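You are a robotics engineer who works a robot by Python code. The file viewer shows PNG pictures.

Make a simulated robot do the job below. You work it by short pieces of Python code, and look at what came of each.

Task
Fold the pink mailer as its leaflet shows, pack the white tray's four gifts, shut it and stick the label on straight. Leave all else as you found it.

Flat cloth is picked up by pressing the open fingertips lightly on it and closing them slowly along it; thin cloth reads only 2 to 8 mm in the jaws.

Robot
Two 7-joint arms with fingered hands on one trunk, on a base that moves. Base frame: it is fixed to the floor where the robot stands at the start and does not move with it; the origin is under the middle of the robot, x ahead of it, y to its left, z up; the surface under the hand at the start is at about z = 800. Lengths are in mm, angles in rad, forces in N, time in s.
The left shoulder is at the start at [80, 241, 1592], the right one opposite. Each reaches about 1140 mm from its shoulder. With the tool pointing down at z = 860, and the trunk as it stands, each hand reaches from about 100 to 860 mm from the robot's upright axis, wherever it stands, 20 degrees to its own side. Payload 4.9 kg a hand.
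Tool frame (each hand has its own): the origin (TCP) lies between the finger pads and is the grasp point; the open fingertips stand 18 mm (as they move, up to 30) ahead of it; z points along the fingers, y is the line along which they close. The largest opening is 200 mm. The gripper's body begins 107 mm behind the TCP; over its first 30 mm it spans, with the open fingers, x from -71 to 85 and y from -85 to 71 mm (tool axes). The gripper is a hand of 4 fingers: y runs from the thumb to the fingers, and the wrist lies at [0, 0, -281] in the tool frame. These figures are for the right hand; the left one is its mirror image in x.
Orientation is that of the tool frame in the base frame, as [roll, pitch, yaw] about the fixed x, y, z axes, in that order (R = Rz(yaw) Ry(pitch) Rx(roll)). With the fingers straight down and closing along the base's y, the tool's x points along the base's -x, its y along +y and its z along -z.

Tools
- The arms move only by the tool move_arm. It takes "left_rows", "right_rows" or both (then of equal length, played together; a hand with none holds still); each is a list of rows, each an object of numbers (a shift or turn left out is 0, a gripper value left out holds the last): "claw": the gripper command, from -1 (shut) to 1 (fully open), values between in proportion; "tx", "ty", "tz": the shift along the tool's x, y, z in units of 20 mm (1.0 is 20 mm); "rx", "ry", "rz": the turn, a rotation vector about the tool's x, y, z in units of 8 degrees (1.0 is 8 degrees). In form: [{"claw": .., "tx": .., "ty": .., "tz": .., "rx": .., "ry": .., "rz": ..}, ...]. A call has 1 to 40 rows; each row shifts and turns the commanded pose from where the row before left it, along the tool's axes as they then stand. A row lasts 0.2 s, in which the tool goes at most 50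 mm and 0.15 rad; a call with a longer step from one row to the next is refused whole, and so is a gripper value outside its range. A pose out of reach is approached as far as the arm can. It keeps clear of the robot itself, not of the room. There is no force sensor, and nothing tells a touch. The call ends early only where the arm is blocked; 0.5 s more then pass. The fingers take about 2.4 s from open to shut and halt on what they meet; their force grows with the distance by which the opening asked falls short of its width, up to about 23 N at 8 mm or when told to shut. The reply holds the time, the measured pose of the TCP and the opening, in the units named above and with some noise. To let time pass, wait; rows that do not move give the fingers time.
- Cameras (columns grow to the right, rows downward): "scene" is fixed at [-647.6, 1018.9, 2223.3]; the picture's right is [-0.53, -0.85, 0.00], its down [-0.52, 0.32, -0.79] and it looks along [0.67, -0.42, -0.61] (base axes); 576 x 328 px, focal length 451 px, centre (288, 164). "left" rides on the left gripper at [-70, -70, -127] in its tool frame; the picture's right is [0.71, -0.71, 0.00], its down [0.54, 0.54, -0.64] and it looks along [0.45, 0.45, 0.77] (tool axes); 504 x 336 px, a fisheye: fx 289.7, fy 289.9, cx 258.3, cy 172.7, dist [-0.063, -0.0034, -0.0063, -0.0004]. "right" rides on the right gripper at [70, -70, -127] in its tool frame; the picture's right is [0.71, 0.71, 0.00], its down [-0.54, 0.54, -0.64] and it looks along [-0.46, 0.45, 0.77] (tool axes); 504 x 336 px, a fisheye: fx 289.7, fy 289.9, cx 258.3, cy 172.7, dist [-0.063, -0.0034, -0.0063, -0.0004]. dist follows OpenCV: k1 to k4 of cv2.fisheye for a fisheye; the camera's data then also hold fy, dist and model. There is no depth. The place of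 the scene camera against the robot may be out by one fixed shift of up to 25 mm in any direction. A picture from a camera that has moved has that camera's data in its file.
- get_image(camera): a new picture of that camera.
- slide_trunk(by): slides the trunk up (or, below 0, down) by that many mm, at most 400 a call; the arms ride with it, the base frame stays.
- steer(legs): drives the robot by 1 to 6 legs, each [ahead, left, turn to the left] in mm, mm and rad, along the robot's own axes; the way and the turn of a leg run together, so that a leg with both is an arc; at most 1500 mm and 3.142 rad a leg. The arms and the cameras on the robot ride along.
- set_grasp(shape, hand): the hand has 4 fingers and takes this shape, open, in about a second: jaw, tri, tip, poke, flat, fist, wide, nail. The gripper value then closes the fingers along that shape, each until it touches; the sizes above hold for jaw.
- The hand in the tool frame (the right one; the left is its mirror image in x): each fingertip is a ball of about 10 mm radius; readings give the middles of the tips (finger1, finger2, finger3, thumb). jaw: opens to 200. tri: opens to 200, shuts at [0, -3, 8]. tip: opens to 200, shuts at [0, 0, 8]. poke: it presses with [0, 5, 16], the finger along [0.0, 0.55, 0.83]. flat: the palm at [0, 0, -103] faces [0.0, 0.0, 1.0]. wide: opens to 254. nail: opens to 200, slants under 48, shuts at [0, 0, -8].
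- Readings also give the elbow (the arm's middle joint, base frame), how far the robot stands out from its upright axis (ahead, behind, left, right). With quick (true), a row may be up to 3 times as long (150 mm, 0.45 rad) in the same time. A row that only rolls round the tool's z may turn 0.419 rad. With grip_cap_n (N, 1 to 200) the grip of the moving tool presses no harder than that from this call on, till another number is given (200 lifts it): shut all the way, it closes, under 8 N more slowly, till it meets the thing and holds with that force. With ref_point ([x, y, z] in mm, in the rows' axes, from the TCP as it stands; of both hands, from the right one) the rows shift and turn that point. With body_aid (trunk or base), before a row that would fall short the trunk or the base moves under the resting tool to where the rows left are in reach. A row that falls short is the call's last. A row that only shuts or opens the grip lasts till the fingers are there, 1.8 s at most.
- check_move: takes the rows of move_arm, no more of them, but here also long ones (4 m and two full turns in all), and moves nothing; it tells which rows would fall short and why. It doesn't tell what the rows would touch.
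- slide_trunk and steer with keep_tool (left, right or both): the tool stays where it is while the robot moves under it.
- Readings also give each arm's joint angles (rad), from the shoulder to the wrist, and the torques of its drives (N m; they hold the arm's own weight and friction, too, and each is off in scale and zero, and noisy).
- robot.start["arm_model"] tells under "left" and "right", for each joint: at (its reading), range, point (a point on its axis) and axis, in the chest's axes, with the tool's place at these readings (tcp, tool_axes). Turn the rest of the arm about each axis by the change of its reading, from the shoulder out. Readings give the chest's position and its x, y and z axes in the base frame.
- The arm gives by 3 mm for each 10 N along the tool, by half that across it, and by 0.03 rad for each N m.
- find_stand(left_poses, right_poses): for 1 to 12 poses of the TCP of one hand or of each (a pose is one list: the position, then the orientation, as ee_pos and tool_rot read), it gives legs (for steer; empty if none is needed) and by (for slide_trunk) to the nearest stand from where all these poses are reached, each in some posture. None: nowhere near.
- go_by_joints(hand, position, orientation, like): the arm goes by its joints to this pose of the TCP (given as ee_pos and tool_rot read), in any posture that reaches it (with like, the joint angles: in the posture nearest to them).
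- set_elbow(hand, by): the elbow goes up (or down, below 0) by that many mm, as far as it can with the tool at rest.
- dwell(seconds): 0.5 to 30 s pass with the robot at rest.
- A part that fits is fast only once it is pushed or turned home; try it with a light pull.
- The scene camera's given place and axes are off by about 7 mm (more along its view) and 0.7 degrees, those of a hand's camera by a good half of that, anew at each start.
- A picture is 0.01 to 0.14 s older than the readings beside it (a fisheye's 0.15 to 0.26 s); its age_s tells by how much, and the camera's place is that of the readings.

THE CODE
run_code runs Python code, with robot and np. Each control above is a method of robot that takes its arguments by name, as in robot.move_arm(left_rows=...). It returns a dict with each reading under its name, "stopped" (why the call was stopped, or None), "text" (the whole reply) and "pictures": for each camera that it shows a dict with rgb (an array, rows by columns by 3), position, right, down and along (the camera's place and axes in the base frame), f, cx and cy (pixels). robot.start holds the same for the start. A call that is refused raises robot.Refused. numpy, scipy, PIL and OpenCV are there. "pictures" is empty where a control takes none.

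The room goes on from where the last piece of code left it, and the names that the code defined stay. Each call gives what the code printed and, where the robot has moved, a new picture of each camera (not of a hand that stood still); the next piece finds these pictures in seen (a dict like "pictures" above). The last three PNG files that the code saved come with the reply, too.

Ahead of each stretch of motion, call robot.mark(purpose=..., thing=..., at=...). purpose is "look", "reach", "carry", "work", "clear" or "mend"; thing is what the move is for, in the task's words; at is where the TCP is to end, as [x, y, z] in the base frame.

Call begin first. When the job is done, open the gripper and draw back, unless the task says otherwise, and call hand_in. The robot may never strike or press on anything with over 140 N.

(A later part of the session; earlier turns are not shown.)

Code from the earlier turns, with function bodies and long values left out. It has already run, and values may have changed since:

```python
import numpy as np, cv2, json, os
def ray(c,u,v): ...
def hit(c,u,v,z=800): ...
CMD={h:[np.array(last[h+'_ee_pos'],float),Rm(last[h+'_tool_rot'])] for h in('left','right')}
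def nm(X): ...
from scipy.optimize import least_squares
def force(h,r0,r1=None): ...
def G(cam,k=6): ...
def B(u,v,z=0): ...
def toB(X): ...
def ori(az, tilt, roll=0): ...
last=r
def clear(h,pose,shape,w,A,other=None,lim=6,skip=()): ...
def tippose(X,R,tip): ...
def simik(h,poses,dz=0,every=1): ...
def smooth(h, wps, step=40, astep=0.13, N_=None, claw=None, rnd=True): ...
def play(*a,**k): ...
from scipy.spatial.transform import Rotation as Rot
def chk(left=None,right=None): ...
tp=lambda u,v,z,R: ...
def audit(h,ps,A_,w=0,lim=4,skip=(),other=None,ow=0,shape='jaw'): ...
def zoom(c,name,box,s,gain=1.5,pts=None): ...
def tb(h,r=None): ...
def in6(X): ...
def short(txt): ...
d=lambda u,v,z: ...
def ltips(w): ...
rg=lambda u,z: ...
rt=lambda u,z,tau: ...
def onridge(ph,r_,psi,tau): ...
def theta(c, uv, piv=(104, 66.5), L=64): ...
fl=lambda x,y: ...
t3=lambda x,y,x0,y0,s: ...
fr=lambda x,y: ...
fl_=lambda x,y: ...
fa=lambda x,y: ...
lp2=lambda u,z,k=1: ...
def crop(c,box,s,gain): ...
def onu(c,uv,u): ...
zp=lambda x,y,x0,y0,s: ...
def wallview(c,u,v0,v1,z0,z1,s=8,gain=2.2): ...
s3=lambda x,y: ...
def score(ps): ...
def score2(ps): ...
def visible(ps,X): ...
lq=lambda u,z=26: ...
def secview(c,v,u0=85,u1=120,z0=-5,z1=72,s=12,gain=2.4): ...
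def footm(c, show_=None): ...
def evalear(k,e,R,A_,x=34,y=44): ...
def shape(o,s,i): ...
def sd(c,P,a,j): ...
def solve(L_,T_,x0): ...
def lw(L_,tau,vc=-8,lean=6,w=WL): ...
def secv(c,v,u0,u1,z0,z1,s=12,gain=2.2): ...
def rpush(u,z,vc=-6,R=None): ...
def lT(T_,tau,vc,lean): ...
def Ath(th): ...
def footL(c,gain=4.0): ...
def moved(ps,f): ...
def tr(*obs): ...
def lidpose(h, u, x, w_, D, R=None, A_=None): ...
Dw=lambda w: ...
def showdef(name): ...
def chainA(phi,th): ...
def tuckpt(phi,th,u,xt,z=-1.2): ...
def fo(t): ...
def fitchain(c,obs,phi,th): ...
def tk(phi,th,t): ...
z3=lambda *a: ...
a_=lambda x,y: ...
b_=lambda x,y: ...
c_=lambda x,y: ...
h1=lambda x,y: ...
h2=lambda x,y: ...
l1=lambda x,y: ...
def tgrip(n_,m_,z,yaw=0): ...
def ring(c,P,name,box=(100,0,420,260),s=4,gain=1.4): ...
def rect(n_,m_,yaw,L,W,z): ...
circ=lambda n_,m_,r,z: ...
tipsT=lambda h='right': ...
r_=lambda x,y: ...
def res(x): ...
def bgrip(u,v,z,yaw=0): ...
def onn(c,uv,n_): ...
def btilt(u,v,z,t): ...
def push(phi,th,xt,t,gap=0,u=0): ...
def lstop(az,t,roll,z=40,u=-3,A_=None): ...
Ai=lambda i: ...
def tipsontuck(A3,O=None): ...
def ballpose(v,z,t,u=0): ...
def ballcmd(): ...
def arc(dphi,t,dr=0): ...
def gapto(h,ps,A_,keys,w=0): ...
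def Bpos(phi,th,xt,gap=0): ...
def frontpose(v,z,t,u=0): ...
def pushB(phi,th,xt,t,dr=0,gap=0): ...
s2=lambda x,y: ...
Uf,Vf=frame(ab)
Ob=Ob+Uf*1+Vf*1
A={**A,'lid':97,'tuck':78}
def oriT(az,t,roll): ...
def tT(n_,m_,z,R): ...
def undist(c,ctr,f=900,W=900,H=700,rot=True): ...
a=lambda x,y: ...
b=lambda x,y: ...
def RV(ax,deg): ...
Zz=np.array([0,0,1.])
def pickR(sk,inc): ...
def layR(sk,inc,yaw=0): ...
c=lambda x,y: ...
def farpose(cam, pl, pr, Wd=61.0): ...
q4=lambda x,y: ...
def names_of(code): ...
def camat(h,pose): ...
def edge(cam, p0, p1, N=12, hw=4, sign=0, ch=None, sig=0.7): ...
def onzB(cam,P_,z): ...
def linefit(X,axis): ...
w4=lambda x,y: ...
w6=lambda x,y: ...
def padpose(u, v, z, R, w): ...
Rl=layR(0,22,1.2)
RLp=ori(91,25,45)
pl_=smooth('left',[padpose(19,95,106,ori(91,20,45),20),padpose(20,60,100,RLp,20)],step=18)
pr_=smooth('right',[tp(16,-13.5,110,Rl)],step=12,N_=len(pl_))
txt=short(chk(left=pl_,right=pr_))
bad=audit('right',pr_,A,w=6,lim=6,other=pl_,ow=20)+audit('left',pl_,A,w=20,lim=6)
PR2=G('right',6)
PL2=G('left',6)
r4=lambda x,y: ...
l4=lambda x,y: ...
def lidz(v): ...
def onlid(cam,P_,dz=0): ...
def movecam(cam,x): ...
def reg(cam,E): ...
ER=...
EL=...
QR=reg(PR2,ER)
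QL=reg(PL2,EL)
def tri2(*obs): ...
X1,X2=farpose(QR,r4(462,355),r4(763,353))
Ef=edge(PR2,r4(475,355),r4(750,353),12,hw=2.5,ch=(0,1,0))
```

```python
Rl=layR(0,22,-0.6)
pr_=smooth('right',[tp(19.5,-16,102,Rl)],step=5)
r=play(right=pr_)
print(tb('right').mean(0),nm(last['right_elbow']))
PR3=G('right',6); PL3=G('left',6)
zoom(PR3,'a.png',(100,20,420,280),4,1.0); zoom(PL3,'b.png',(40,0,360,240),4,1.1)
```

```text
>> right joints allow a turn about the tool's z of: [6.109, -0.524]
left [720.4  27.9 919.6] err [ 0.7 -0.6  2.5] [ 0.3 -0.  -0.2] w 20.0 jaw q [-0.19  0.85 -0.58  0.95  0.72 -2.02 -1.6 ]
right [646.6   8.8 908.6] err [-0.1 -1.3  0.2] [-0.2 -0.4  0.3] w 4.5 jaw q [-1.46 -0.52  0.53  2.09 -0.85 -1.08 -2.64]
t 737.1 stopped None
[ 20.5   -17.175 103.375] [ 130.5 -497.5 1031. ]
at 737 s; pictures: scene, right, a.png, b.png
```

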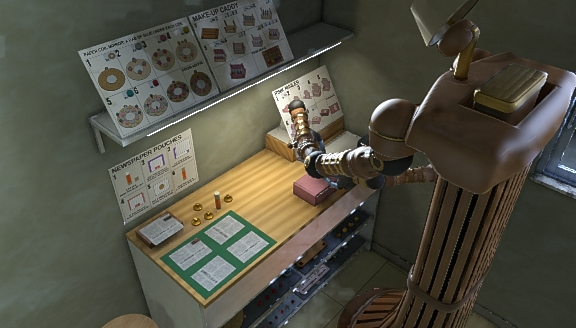

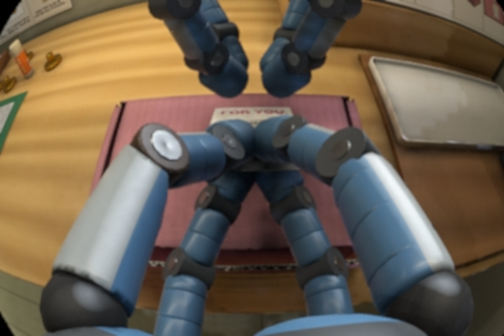

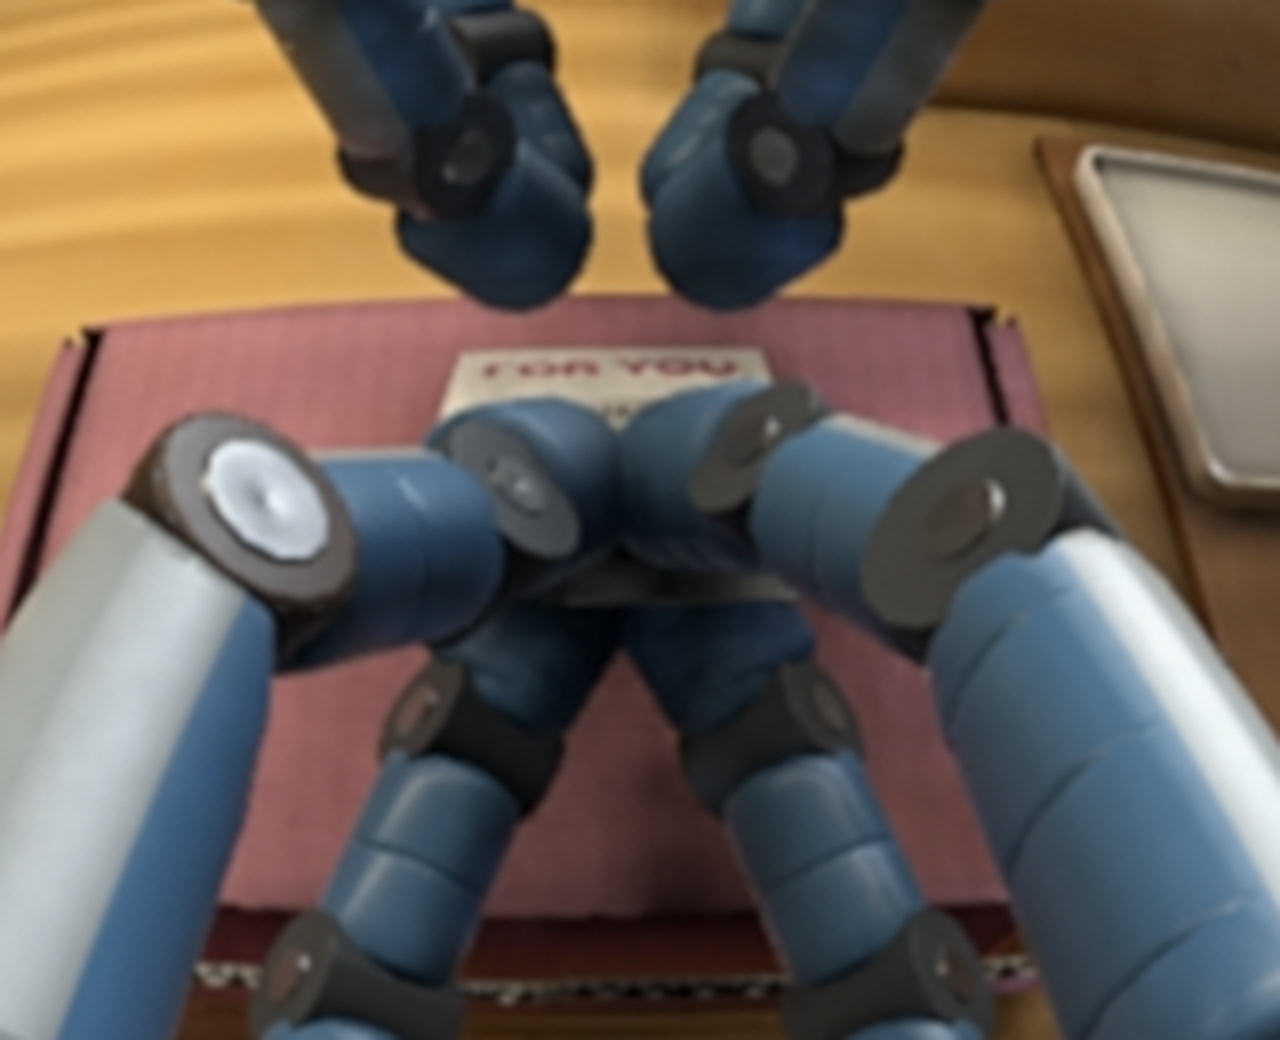

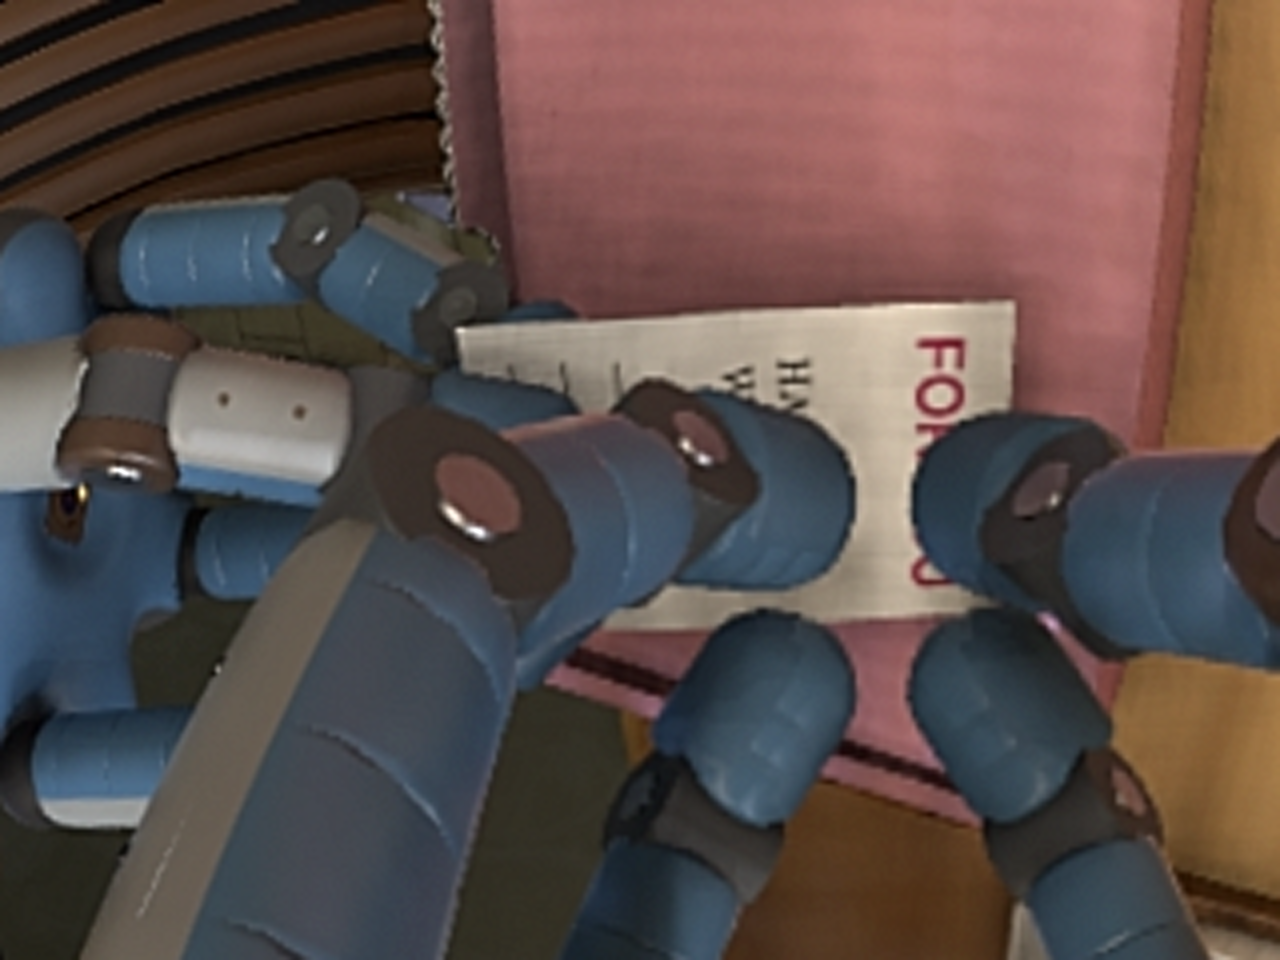

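```python
ER={'back':np.r_[edge(PR3,r4(125,327),r4(420,304),8,hw=3),edge(PR3,r4(590,296),r4(660,295),2,hw=3),edge(PR3,r4(800,299),r4(955,308),5,hw=3)],
    'front':np.r_[edge(PR3,r4(232,905),r4(285,909),3),edge(PR3,r4(495,915),r4(755,916),8),edge(PR3,r4(940,907),r4(995,903),2)],
    'left':edge(PR3,r4(100,345),r4(43,530),6,hw=1.5),'right':edge(PR3,r4(972,322),r4(992,415),4,hw=1.5)}
EL={'front':edge(PL3,l4(494,15),l4(516,280),10,hw=3),'back':edge(PL3,l4(1180,15),l4(1138,420),10,hw=2.5),
    'right':np.r_[edge(PL3,l4(600,652),l4(660,675),3,hw=1.5),edge(PL3,l4(860,743),l4(925,765),3,hw=1.5)]}
for nme,cam,E in (('R',PR3,ER),('L',PL3,EL)):
    for k,P_ in E.items(): print(nme,k,linefit(onlid(cam,P_),0 if k in('front','back') else 1), onlid(cam,P_).mean(0).round(1))
QR=reg(PR3,ER); QL=reg(PL3,EL)
print('far left',tri2((QR,r4(461,351)),(QL,l4(1015,301))))
X1,X2=farpose(QR,r4(461,351),r4(764,350)); print(toB(X1).round(1),toB(X2).round(1))
Ef=edge(PR3,r4(475,351),r4(750,349),12,hw=2.5,ch=(0,1,0)); 
for z in (70,): print('R far',z,linefit(onzB(QR,Ef,z),0),'L far',linefit(onzB(QL,edge(PL3,l4(1015,311),l4(1013,402),8,hw=2.5,ch=(0,1,0)),z),0))
for z in (104,107,110): print('near left',toB(hit(QL,*l4(456,326),Ob[2]+z)).round(1))
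```

```text
R back {'yaw': 0.14, 'at0': 65.1, 'rms': 0.14, 'rng': [-92.0, 93.0]} [-1.6 65.1 65.7]
R front {'yaw': 0.14, 'at0': -63.0, 'rms': 0.34, 'rng': [-45.0, 82.0]} [ 15.1 -63.   60.8]
R left {'yaw': 0.04, 'at0': -96.2, 'rms': 0.04, 'rng': [58.0, 10.0]} [-96.2  33.1  64.5]
R right {'yaw': 0.18, 'at0': 96.2, 'rms': 0.08, 'rng': [60.0, 35.0]} [96.  46.9 65. ]
L front {'yaw': 0.23, 'at0': -57.3, 'rms': 0.19, 'rng': [-60.0, -1.0]} [-30.5 -57.4  61. ]
L back {'yaw': 0.04, 'at0': 73.4, 'rms': 0.07, 'rng': [-64.0, 3.0]} [-31.1  73.4  66. ]
L right {'yaw': 0.76, 'at0': 94.6, 'rms': 0.08, 'rng': [-48.0, 40.0]} [94.7 -3.5 63.1]
reg [ 0.95  3.8   3.7   0.17  0.14 -0.04] rms 0.31
reg [ 2.53 -1.08  0.53  0.33 -0.28 -0.2 ] rms 0.17
far left (array([-11.2,  52.6,  70.9]), [0.3, 0.3])
[-11.   52.8  71. ] [50.  52.4 71. ]
R far 70 {'yaw': 0.24, 'at0': 53.5, 'rms': 0.12, 'rng': [-8.0, 47.0]} L far {'yaw': 0.69, 'at0': 52.5, 'rms': 0.09, 'rng': [-9.0, 7.0]}
near left [ -7.4 -33.5 104. ]
near left [ -9.  -30.3 107. ]
near left [-10.6 -27.2 110. ]
at 737 s; pictures: none, as the robot has not moved
```

```python
Rl=layR(0,22,-0.8)
robot.mark(purpose='work',thing='label',at=[float(x) for x in padpose(19,44,71,RLp,20)[0]])
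pr_=[tp(19.7,-16.5,98,Rl),tp(19.7,-16.5,95,Rl),tp(19.7,-16.5,94.5,Rl),tp(19.7,-16.3,94,Rl),tp(19.7,-16.3,94,Rl)]
pl_=[padpose(19.5,55,94,RLp,20),padpose(19,48,86,RLp,20),padpose(19,45,79,RLp,20),padpose(19,44,74,RLp,20),padpose(19,44,71,RLp,20)]
rL=last
r=play(left=pl_,right=pr_)
print(tb('right').mean(0),tb('left'),force('left',rL),force('right',rL))
PR4=G('right',6); PL4=G('left',6)
zoom(PR4,'a.png',(100,20,420,280),4,1.0); zoom(PL4,'b.png',(40,0,360,240),4,1.1)
```

```text
>> left joints allow a turn about the tool's z of: [1.396, -4.538]
  >> right joints allow a turn about the tool's z of: [6.109, -0.524]
left [704.   24.3 890.6] err [-0.  -1.1  2.5] [ 0.3 -0.1 -0.3] w 20.0 jaw q [-0.19  0.8  -0.59  0.97  0.7  -1.99 -1.59]
right [645.7   9.1 899.4] err [-0.7 -0.8 -1. ] [-0.2 -0.4 -0. ] w 4.8 jaw q [-1.46 -0.52  0.52  2.07 -0.87 -1.08 -2.62]
t 738.6 stopped None
[ 20.3  -18.15  94.  ] [[ 6.4 17.9 86.2]
 [35.  19.  86.3]
 [33.4 44.  74.9]
 [ 6.7 43.1 75.4]] [0.2 0.5 4.1] [ 0.6 -0.1 -0.5]
at 739 s; pictures: scene, right, left, a.png, b.png
```

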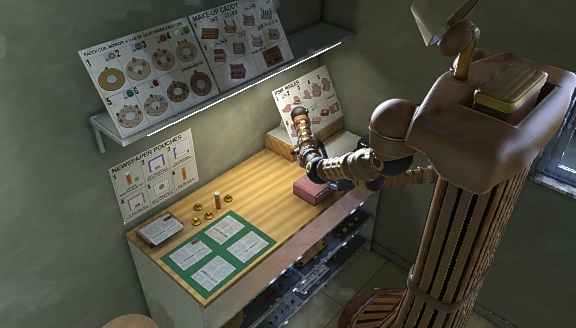

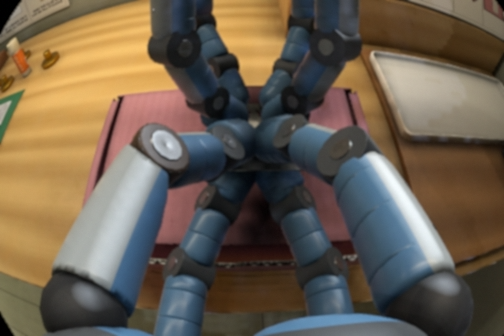

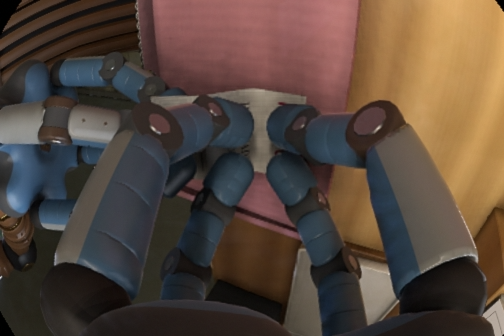

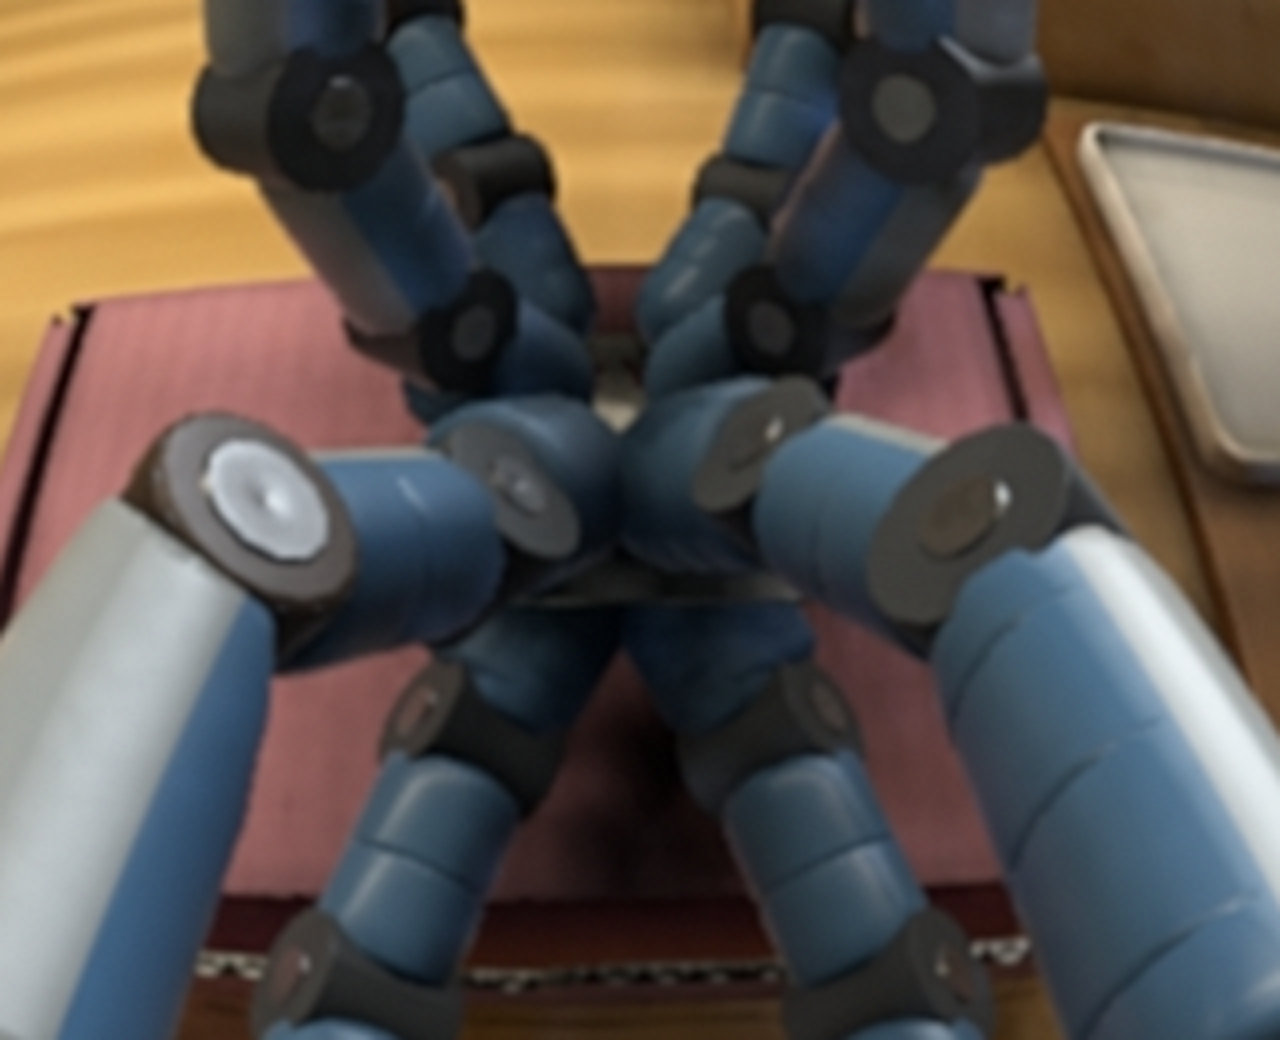

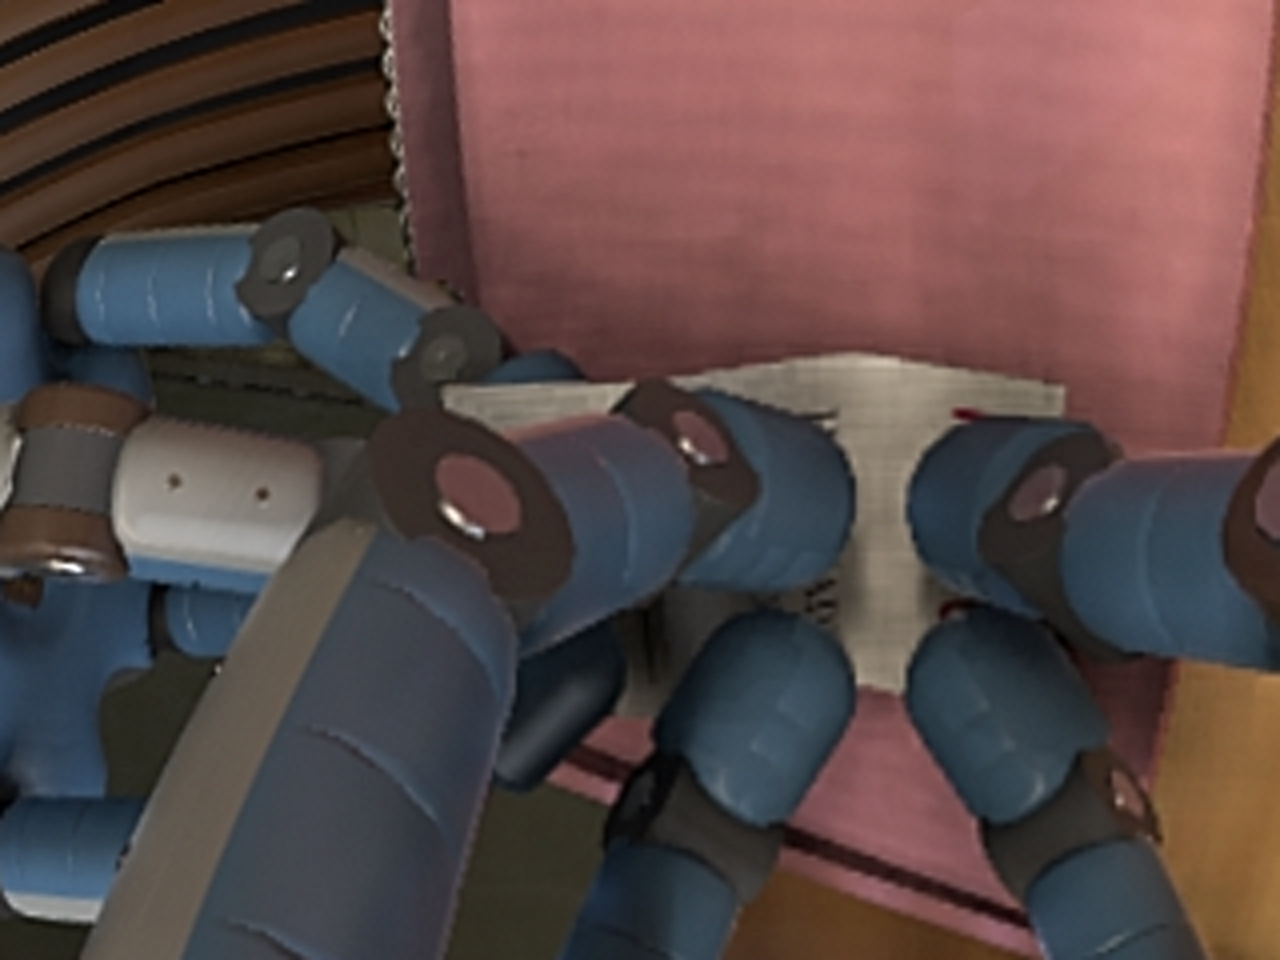

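```python
EL={'front':edge(PL4,l4(452,15),l4(477,290),10,hw=3),'back':edge(PL4,l4(1268,15),l4(1225,420),10,hw=2.5),
    'right':np.r_[edge(PL4,l4(585,752),l4(620,768),2,hw=1.5),edge(PL4,l4(810,832),l4(1010,907),6,hw=1.5)]}
for k,P_ in EL.items(): print(k,linefit(onlid(PL4,P_),0 if k in('front','back') else 1), onlid(PL4,P_).mean(0).round(1))
QL=reg(PL4,EL)
El=edge(PL4,l4(885,355),l4(1050,383),10,hw=2.5,ch=(0,1,0)); print('label left',linefit(onlid(QL,El,.5),1),onlid(QL,El,.5)[[0,-1]].round(1))
print(onlid(QL,[l4(1064,385),l4(1063,415),l4(880,690),l4(860,352)],.5).round(1))
```

```text
front {'yaw': 0.32, 'at0': -56.7, 'rms': 0.13, 'rng': [-65.0, -12.0]} [-39.  -56.9  61. ]
back {'yaw': 0.35, 'at0': 73.4, 'rms': 0.07, 'rng': [-70.0, -16.0]} [-43.4  73.1  66. ]
right {'yaw': 1.47, 'at0': 93.1, 'rms': 0.26, 'rng': [-47.0, 54.0]} [92.7 13.5 63.7]
reg [ 3.16 -0.78  1.58  0.48 -0.33 -0.55] rms 0.24
label left {'yaw': 2.96, 'at0': -7.7, 'rms': 0.11, 'rng': [24.0, 49.0]} [[ -9.   23.9  64.6]
 [-10.2  48.9  65.6]]
[[-10.5  50.9  65.7]
 [ -6.   51.2  65.7]
 [ 53.7  23.6  64.6]
 [ -8.9  20.   64.5]]
at 739 s; pictures: none, as the robot has not moved
```

```python
p0=CMD['right'][0].copy(); zt=Rl[:,2]
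pr_=[(p0+[0,0,1],Rl,14/100-1),(p0+[0,0,3],Rl,20/100-1),(p0+[0,0,3],Rl),(p0-10*zt+[0,0,3],Rl),(p0-26*zt+[0,0,3],Rl),(p0-45*zt+[0,0,8],Rl,45/100-1),(p0-62*zt+[0,0,18],Rl,70/100-1),(p0-72*zt+[0,0,32],Rl)]
pl_=[padpose(19,44,69.5,RLp,20)]*len(pr_)
ws=[14,20,20,20,20,36,53,70]
print(audit('right',pr_,A,w=lambda i:ws[i],lim=6,other=pl_,ow=20),short(chk(left=pl_,right=pr_)))
simik('right',pr_,every=4)
```

```text
right 0 [ 20. -25.  98.] [('F', 'f3m', 4), ('F', 'f2m', 4), ('F', 'f3p', 5)]
   right 1 [ 20. -25. 100.] [('F', 'f3m', 4), ('F', 'f2m', 4), ('F', 'f3p', 5)]
   right 2 [ 20. -25. 100.] [('F', 'f3m', 4), ('F', 'f2m', 4), ('F', 'f3p', 5)]
3 every row is in reach
0 [-1.46 -0.52  0.53  2.08 -0.85 -1.08 -2.64] 0.0 0.0 elbow [ 127. -494. 1029.] wrist [ 362. -153. 1009.]
4 [-1.45 -0.55  0.47  2.13 -0.87 -1.13 -2.63] 0.0 0.0 elbow [ 121. -506. 1035.] wrist [ 338. -152. 1021.]
7 [-1.44 -0.6   0.39  2.29 -0.89 -1.25 -2.67] 0.0 0.0 elbow [ 113. -523. 1044.] wrist [ 296. -152. 1067.]
at 739 s; pictures: scene
```

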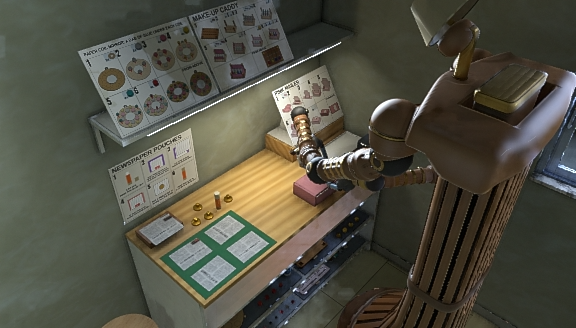

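```python
robot.mark(purpose='clear',thing='label',at=[float(x) for x in pr_[-1][0]])
PRrest=pr_[5:]
r=play(left=pl_[:5],right=pr_[:5])
print(tb('right').mean(0),tb('left'),force('left',rL),force('right',rL),nm(last['right_elbow']))
PR5=G('right',6); PL5=G('left',6)
zoom(PR5,'a.png',(100,20,420,280),4,1.2); zoom(PL5,'b.png',(40,0,360,240),4,1.1)
```

```text
>> left joints allow a turn about the tool's z of: [1.396, -4.538]
  >> right joints allow a turn about the tool's z of: [5.934, -0.524]
left [703.8  24.  890.1] err [-0.2 -1.4  3.5] [ 0.4 -0.1 -0.3] w 20.7 jaw q [-0.19  0.8  -0.6   0.97  0.7  -1.99 -1.6 ]
right [622.4   3.6 912.1] err [-0.6 -0.5 -1. ] [-0.1 -0.3 -0. ] w 21.9 jaw q [-1.44 -0.55  0.46  2.13 -0.89 -1.13 -2.62]
t 740.1 stopped None
[ 19.525 -42.2   105.825] [[ 6.6 17.6 85.7]
 [35.2 18.7 85.7]
 [34.1 43.9 74.3]
 [ 6.5 43.8 73.2]] [-0.7 -1.3  6.3] [-0.9 -0.6  1.1] [ 119.9 -505.2 1036.2]
at 740 s; pictures: scene, right, a.png, b.png
```

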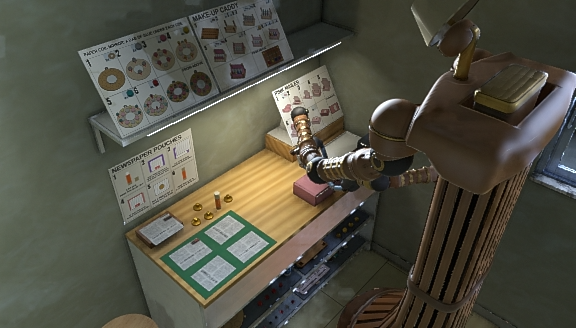

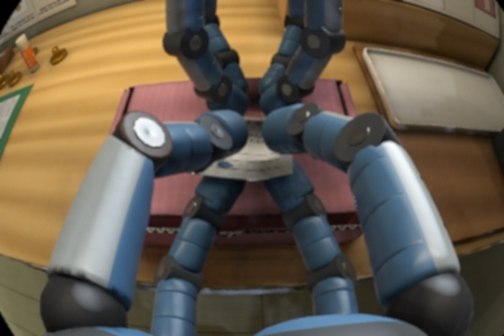

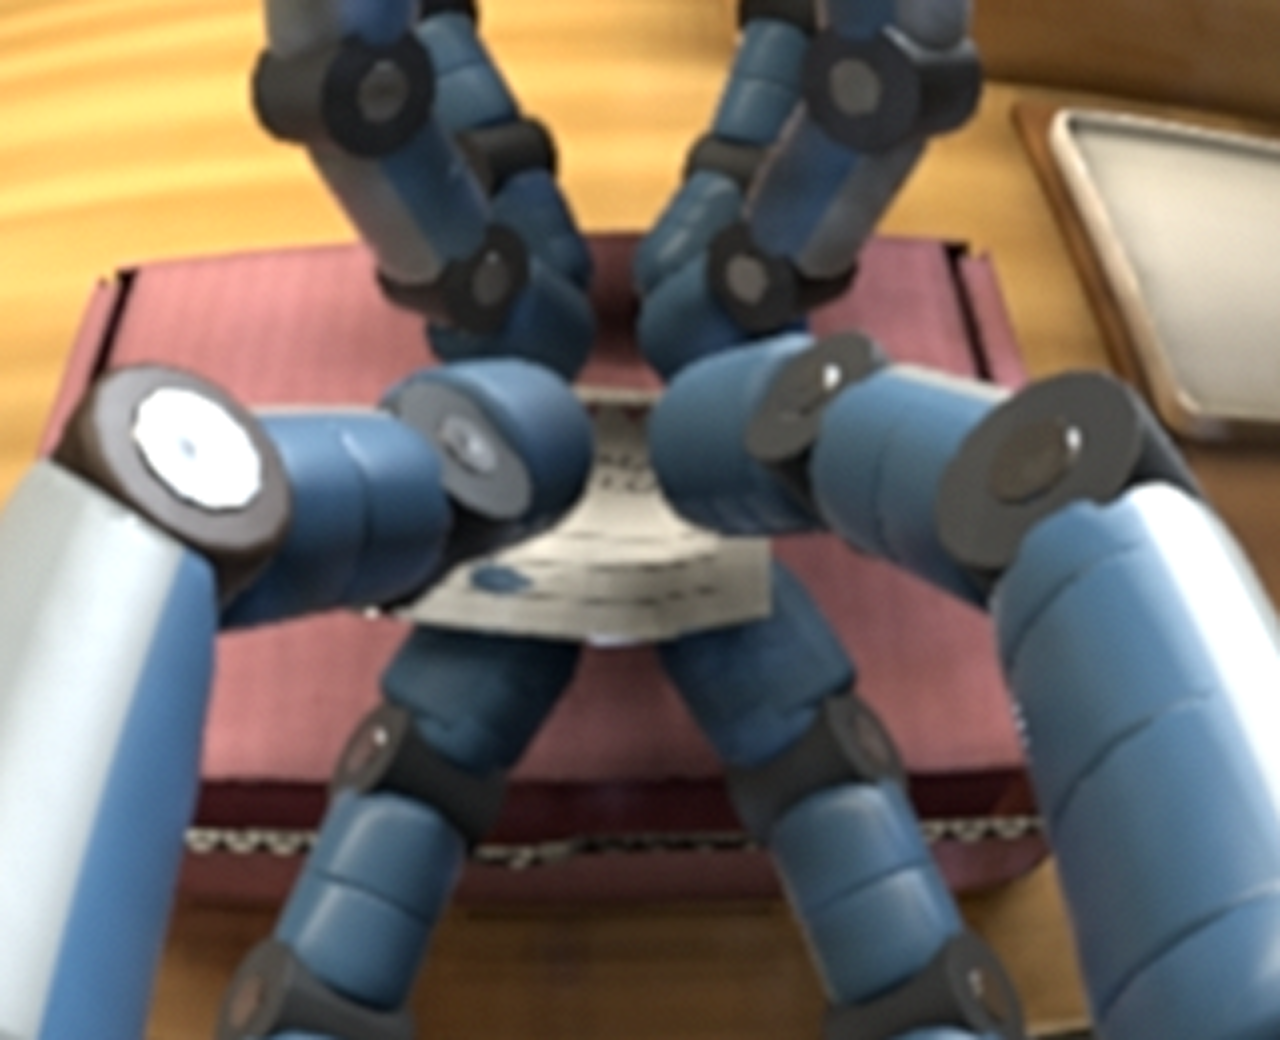

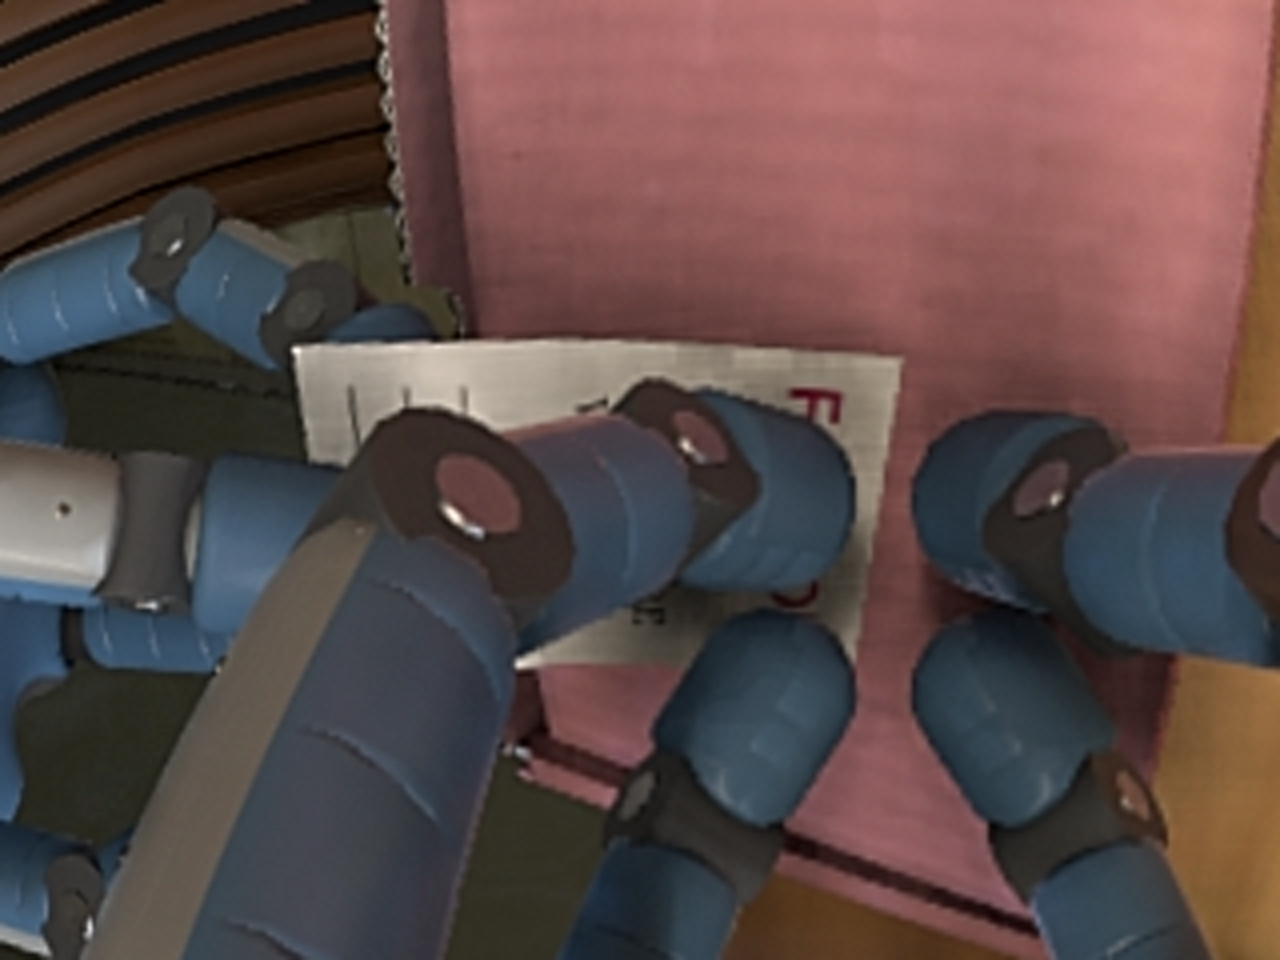

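```python
PR5=G('right',10); PL5=G('left',10)
zoom(PR5,'a.png',(170,90,330,210),8,1.6,pts=[B(*x) for x in tb('right')])
zoom(PL5,'b.png',(90,60,290,210),6,1.3)
print(tb('right'),last['right_fingertips'],last['left_fingertips'])
QL=movecam(PL5,np.array([3.16,-0.78,1.58,0.48,-0.33,-0.55]))
for dz in (0.5,4,8): print(dz,onlid(QL,[l4(903,357),l4(880,500),l4(860,650)],dz).round(1).tolist())
for z in (100,104,108): print('near left',toB(hit(QL,*l4(293,347),Ob[2]+z)).round(1))
```

```text
[[ 33.9 -37.1 119.1]
 [ 33.7 -47.3  93.8]
 [  4.2 -47.2  91.7]
 [  6.3 -37.2 118.7]] [[19.9, 0.2, 8.0], [0.5, 19.4, 7.9], [-21.8, -0.1, 8.3], [0.0, -19.0, 7.7]] [[-20.2, 0.3, 8.3], [0.5, 20.1, 7.8], [19.5, 0.0, 7.7], [0.5, -20.0, 8.7]]
0.5 [[-11.2, 27.4, 64.8], [13.4, 24.0, 64.6], [43.7, 20.4, 64.5]]
4 [[-12.9, 28.9, 68.3], [11.1, 25.6, 68.2], [40.6, 22.1, 68.1]]
8 [[-14.8, 30.6, 72.4], [8.5, 27.4, 72.3], [37.1, 24.0, 72.1]]
near left [-16.7 -62.3 100. ]
near left [-19.  -56.6 104. ]
near left [-21.3 -50.9 108. ]
at 740 s; pictures: a.png, b.png
```

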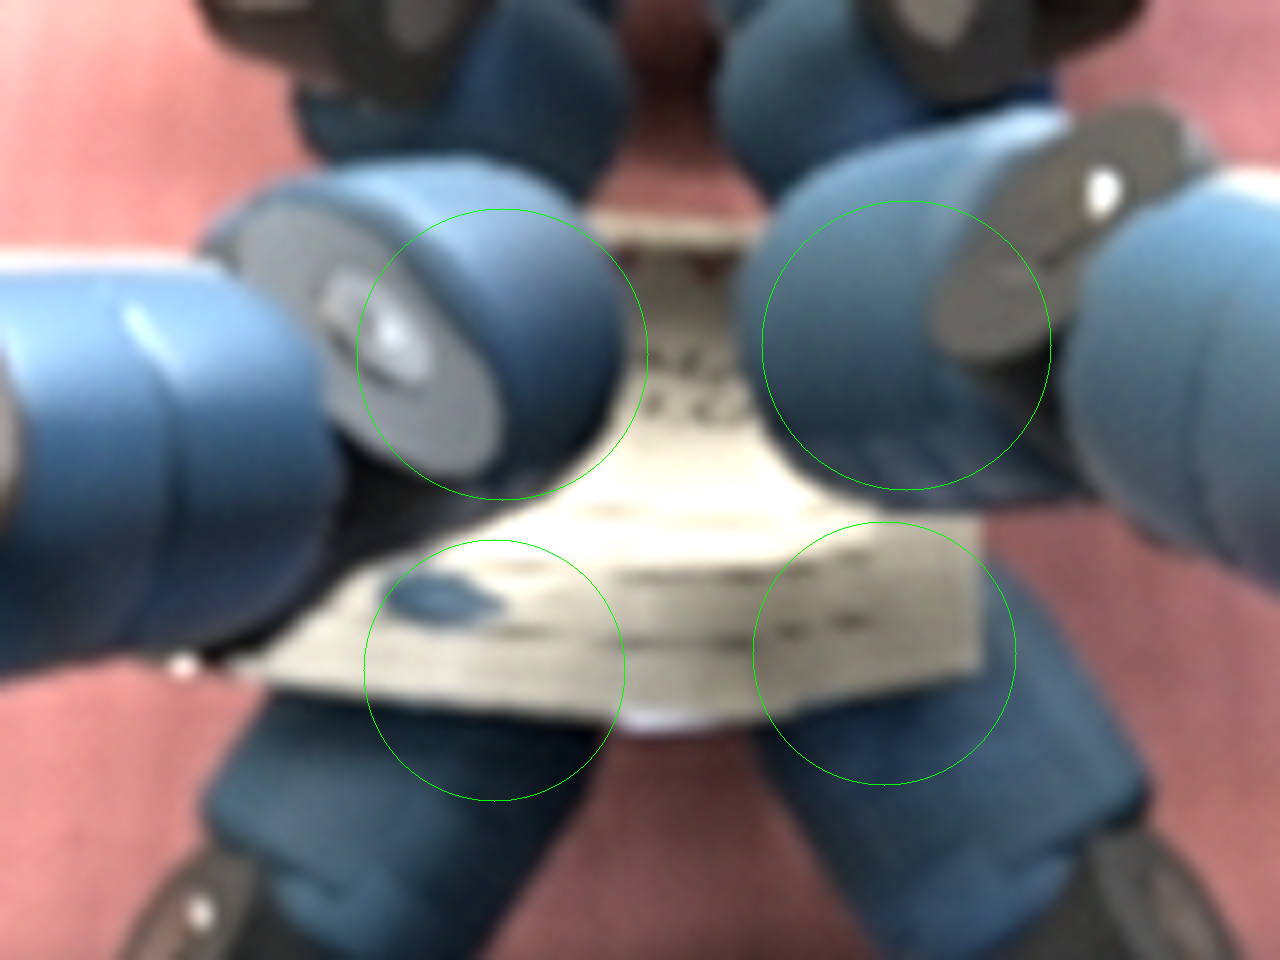

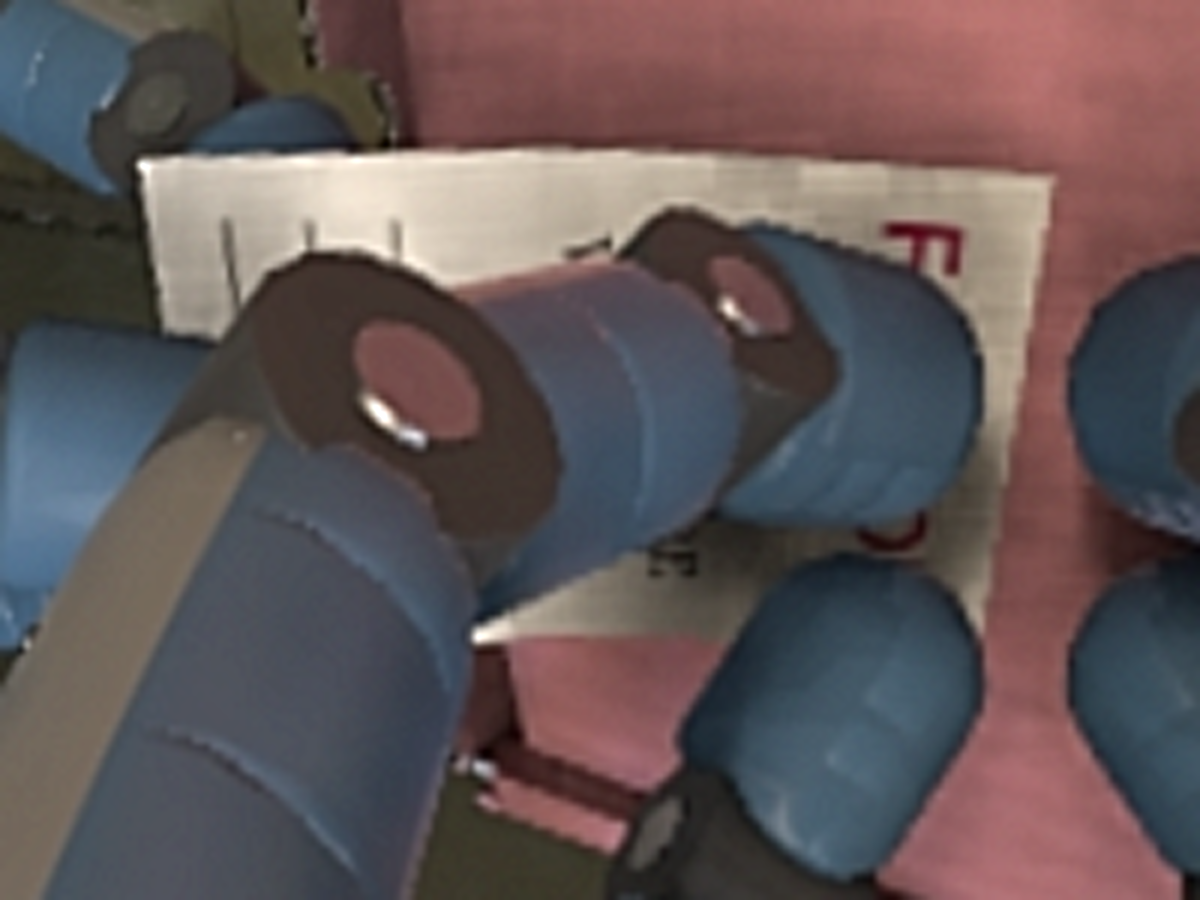

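```python
robot.mark(purpose='mend',thing='label',at=[float(x) for x in tp(24,-16,102,Rl)[0]])
p0=CMD['right'][0].copy(); print(toB(p0+Rl@[0,0,9]))
pl_=[padpose(19,46,78,RLp,20),padpose(19.5,52,90,RLp,20),padpose(20,60,100,RLp,20),padpose(20,60,100,RLp,20)]
Rl2=layR(0,22,0.5)
pr_=[(p0,Rl),tp(21,-39,110,Rl),tp(23,-35,113,layR(0,22,0)),tp(24.5,-29,114,Rl2)]
r=play(left=pl_,right=pr_)
print(tb('right'),last['right_fingertips'],nm(last['right_elbow']))
PR6=G('right',8); PL6=G('left',8)
zoom(PR6,'a.png',(100,20,420,280),4,1.2); zoom(PL6,'b.png',(40,0,360,240),4,1.1)
```

```text
[ 19.36341679 -40.40443039 106.73977143]
  >> left joints allow a turn about the tool's z of: [1.396, -4.538]
  >> right joints allow a turn about the tool's z of: [5.585, -0.524]
left [718.   28.6 919.9] err [-1.7  0.1  2.8] [ 0.3  0.  -0.3] w 20.0 jaw q [-0.19  0.84 -0.58  0.95  0.72 -2.02 -1.59]
right [634.3   1.1 919.1] err [-1.1 -0.7 -1.3] [-0.1  0.  -0. ] w 20.3 jaw q [-1.46 -0.56  0.51  2.14 -0.84 -1.1  -2.64]
t 741.5 stopped None
[[ 39.1 -25.9 126. ]
 [ 39.1 -36.2 100.8]
 [ 11.7 -35.2 100.4]
 [ 11.4 -26.5 125.7]] [[19.9, 0.2, 8.0], [0.5, 19.4, 7.9], [-18.7, 0.0, 9.2], [0.0, -19.0, 7.7]] [ 126.7 -512.9 1040.8]
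at 742 s; pictures: scene, right, left, a.png, b.png
```

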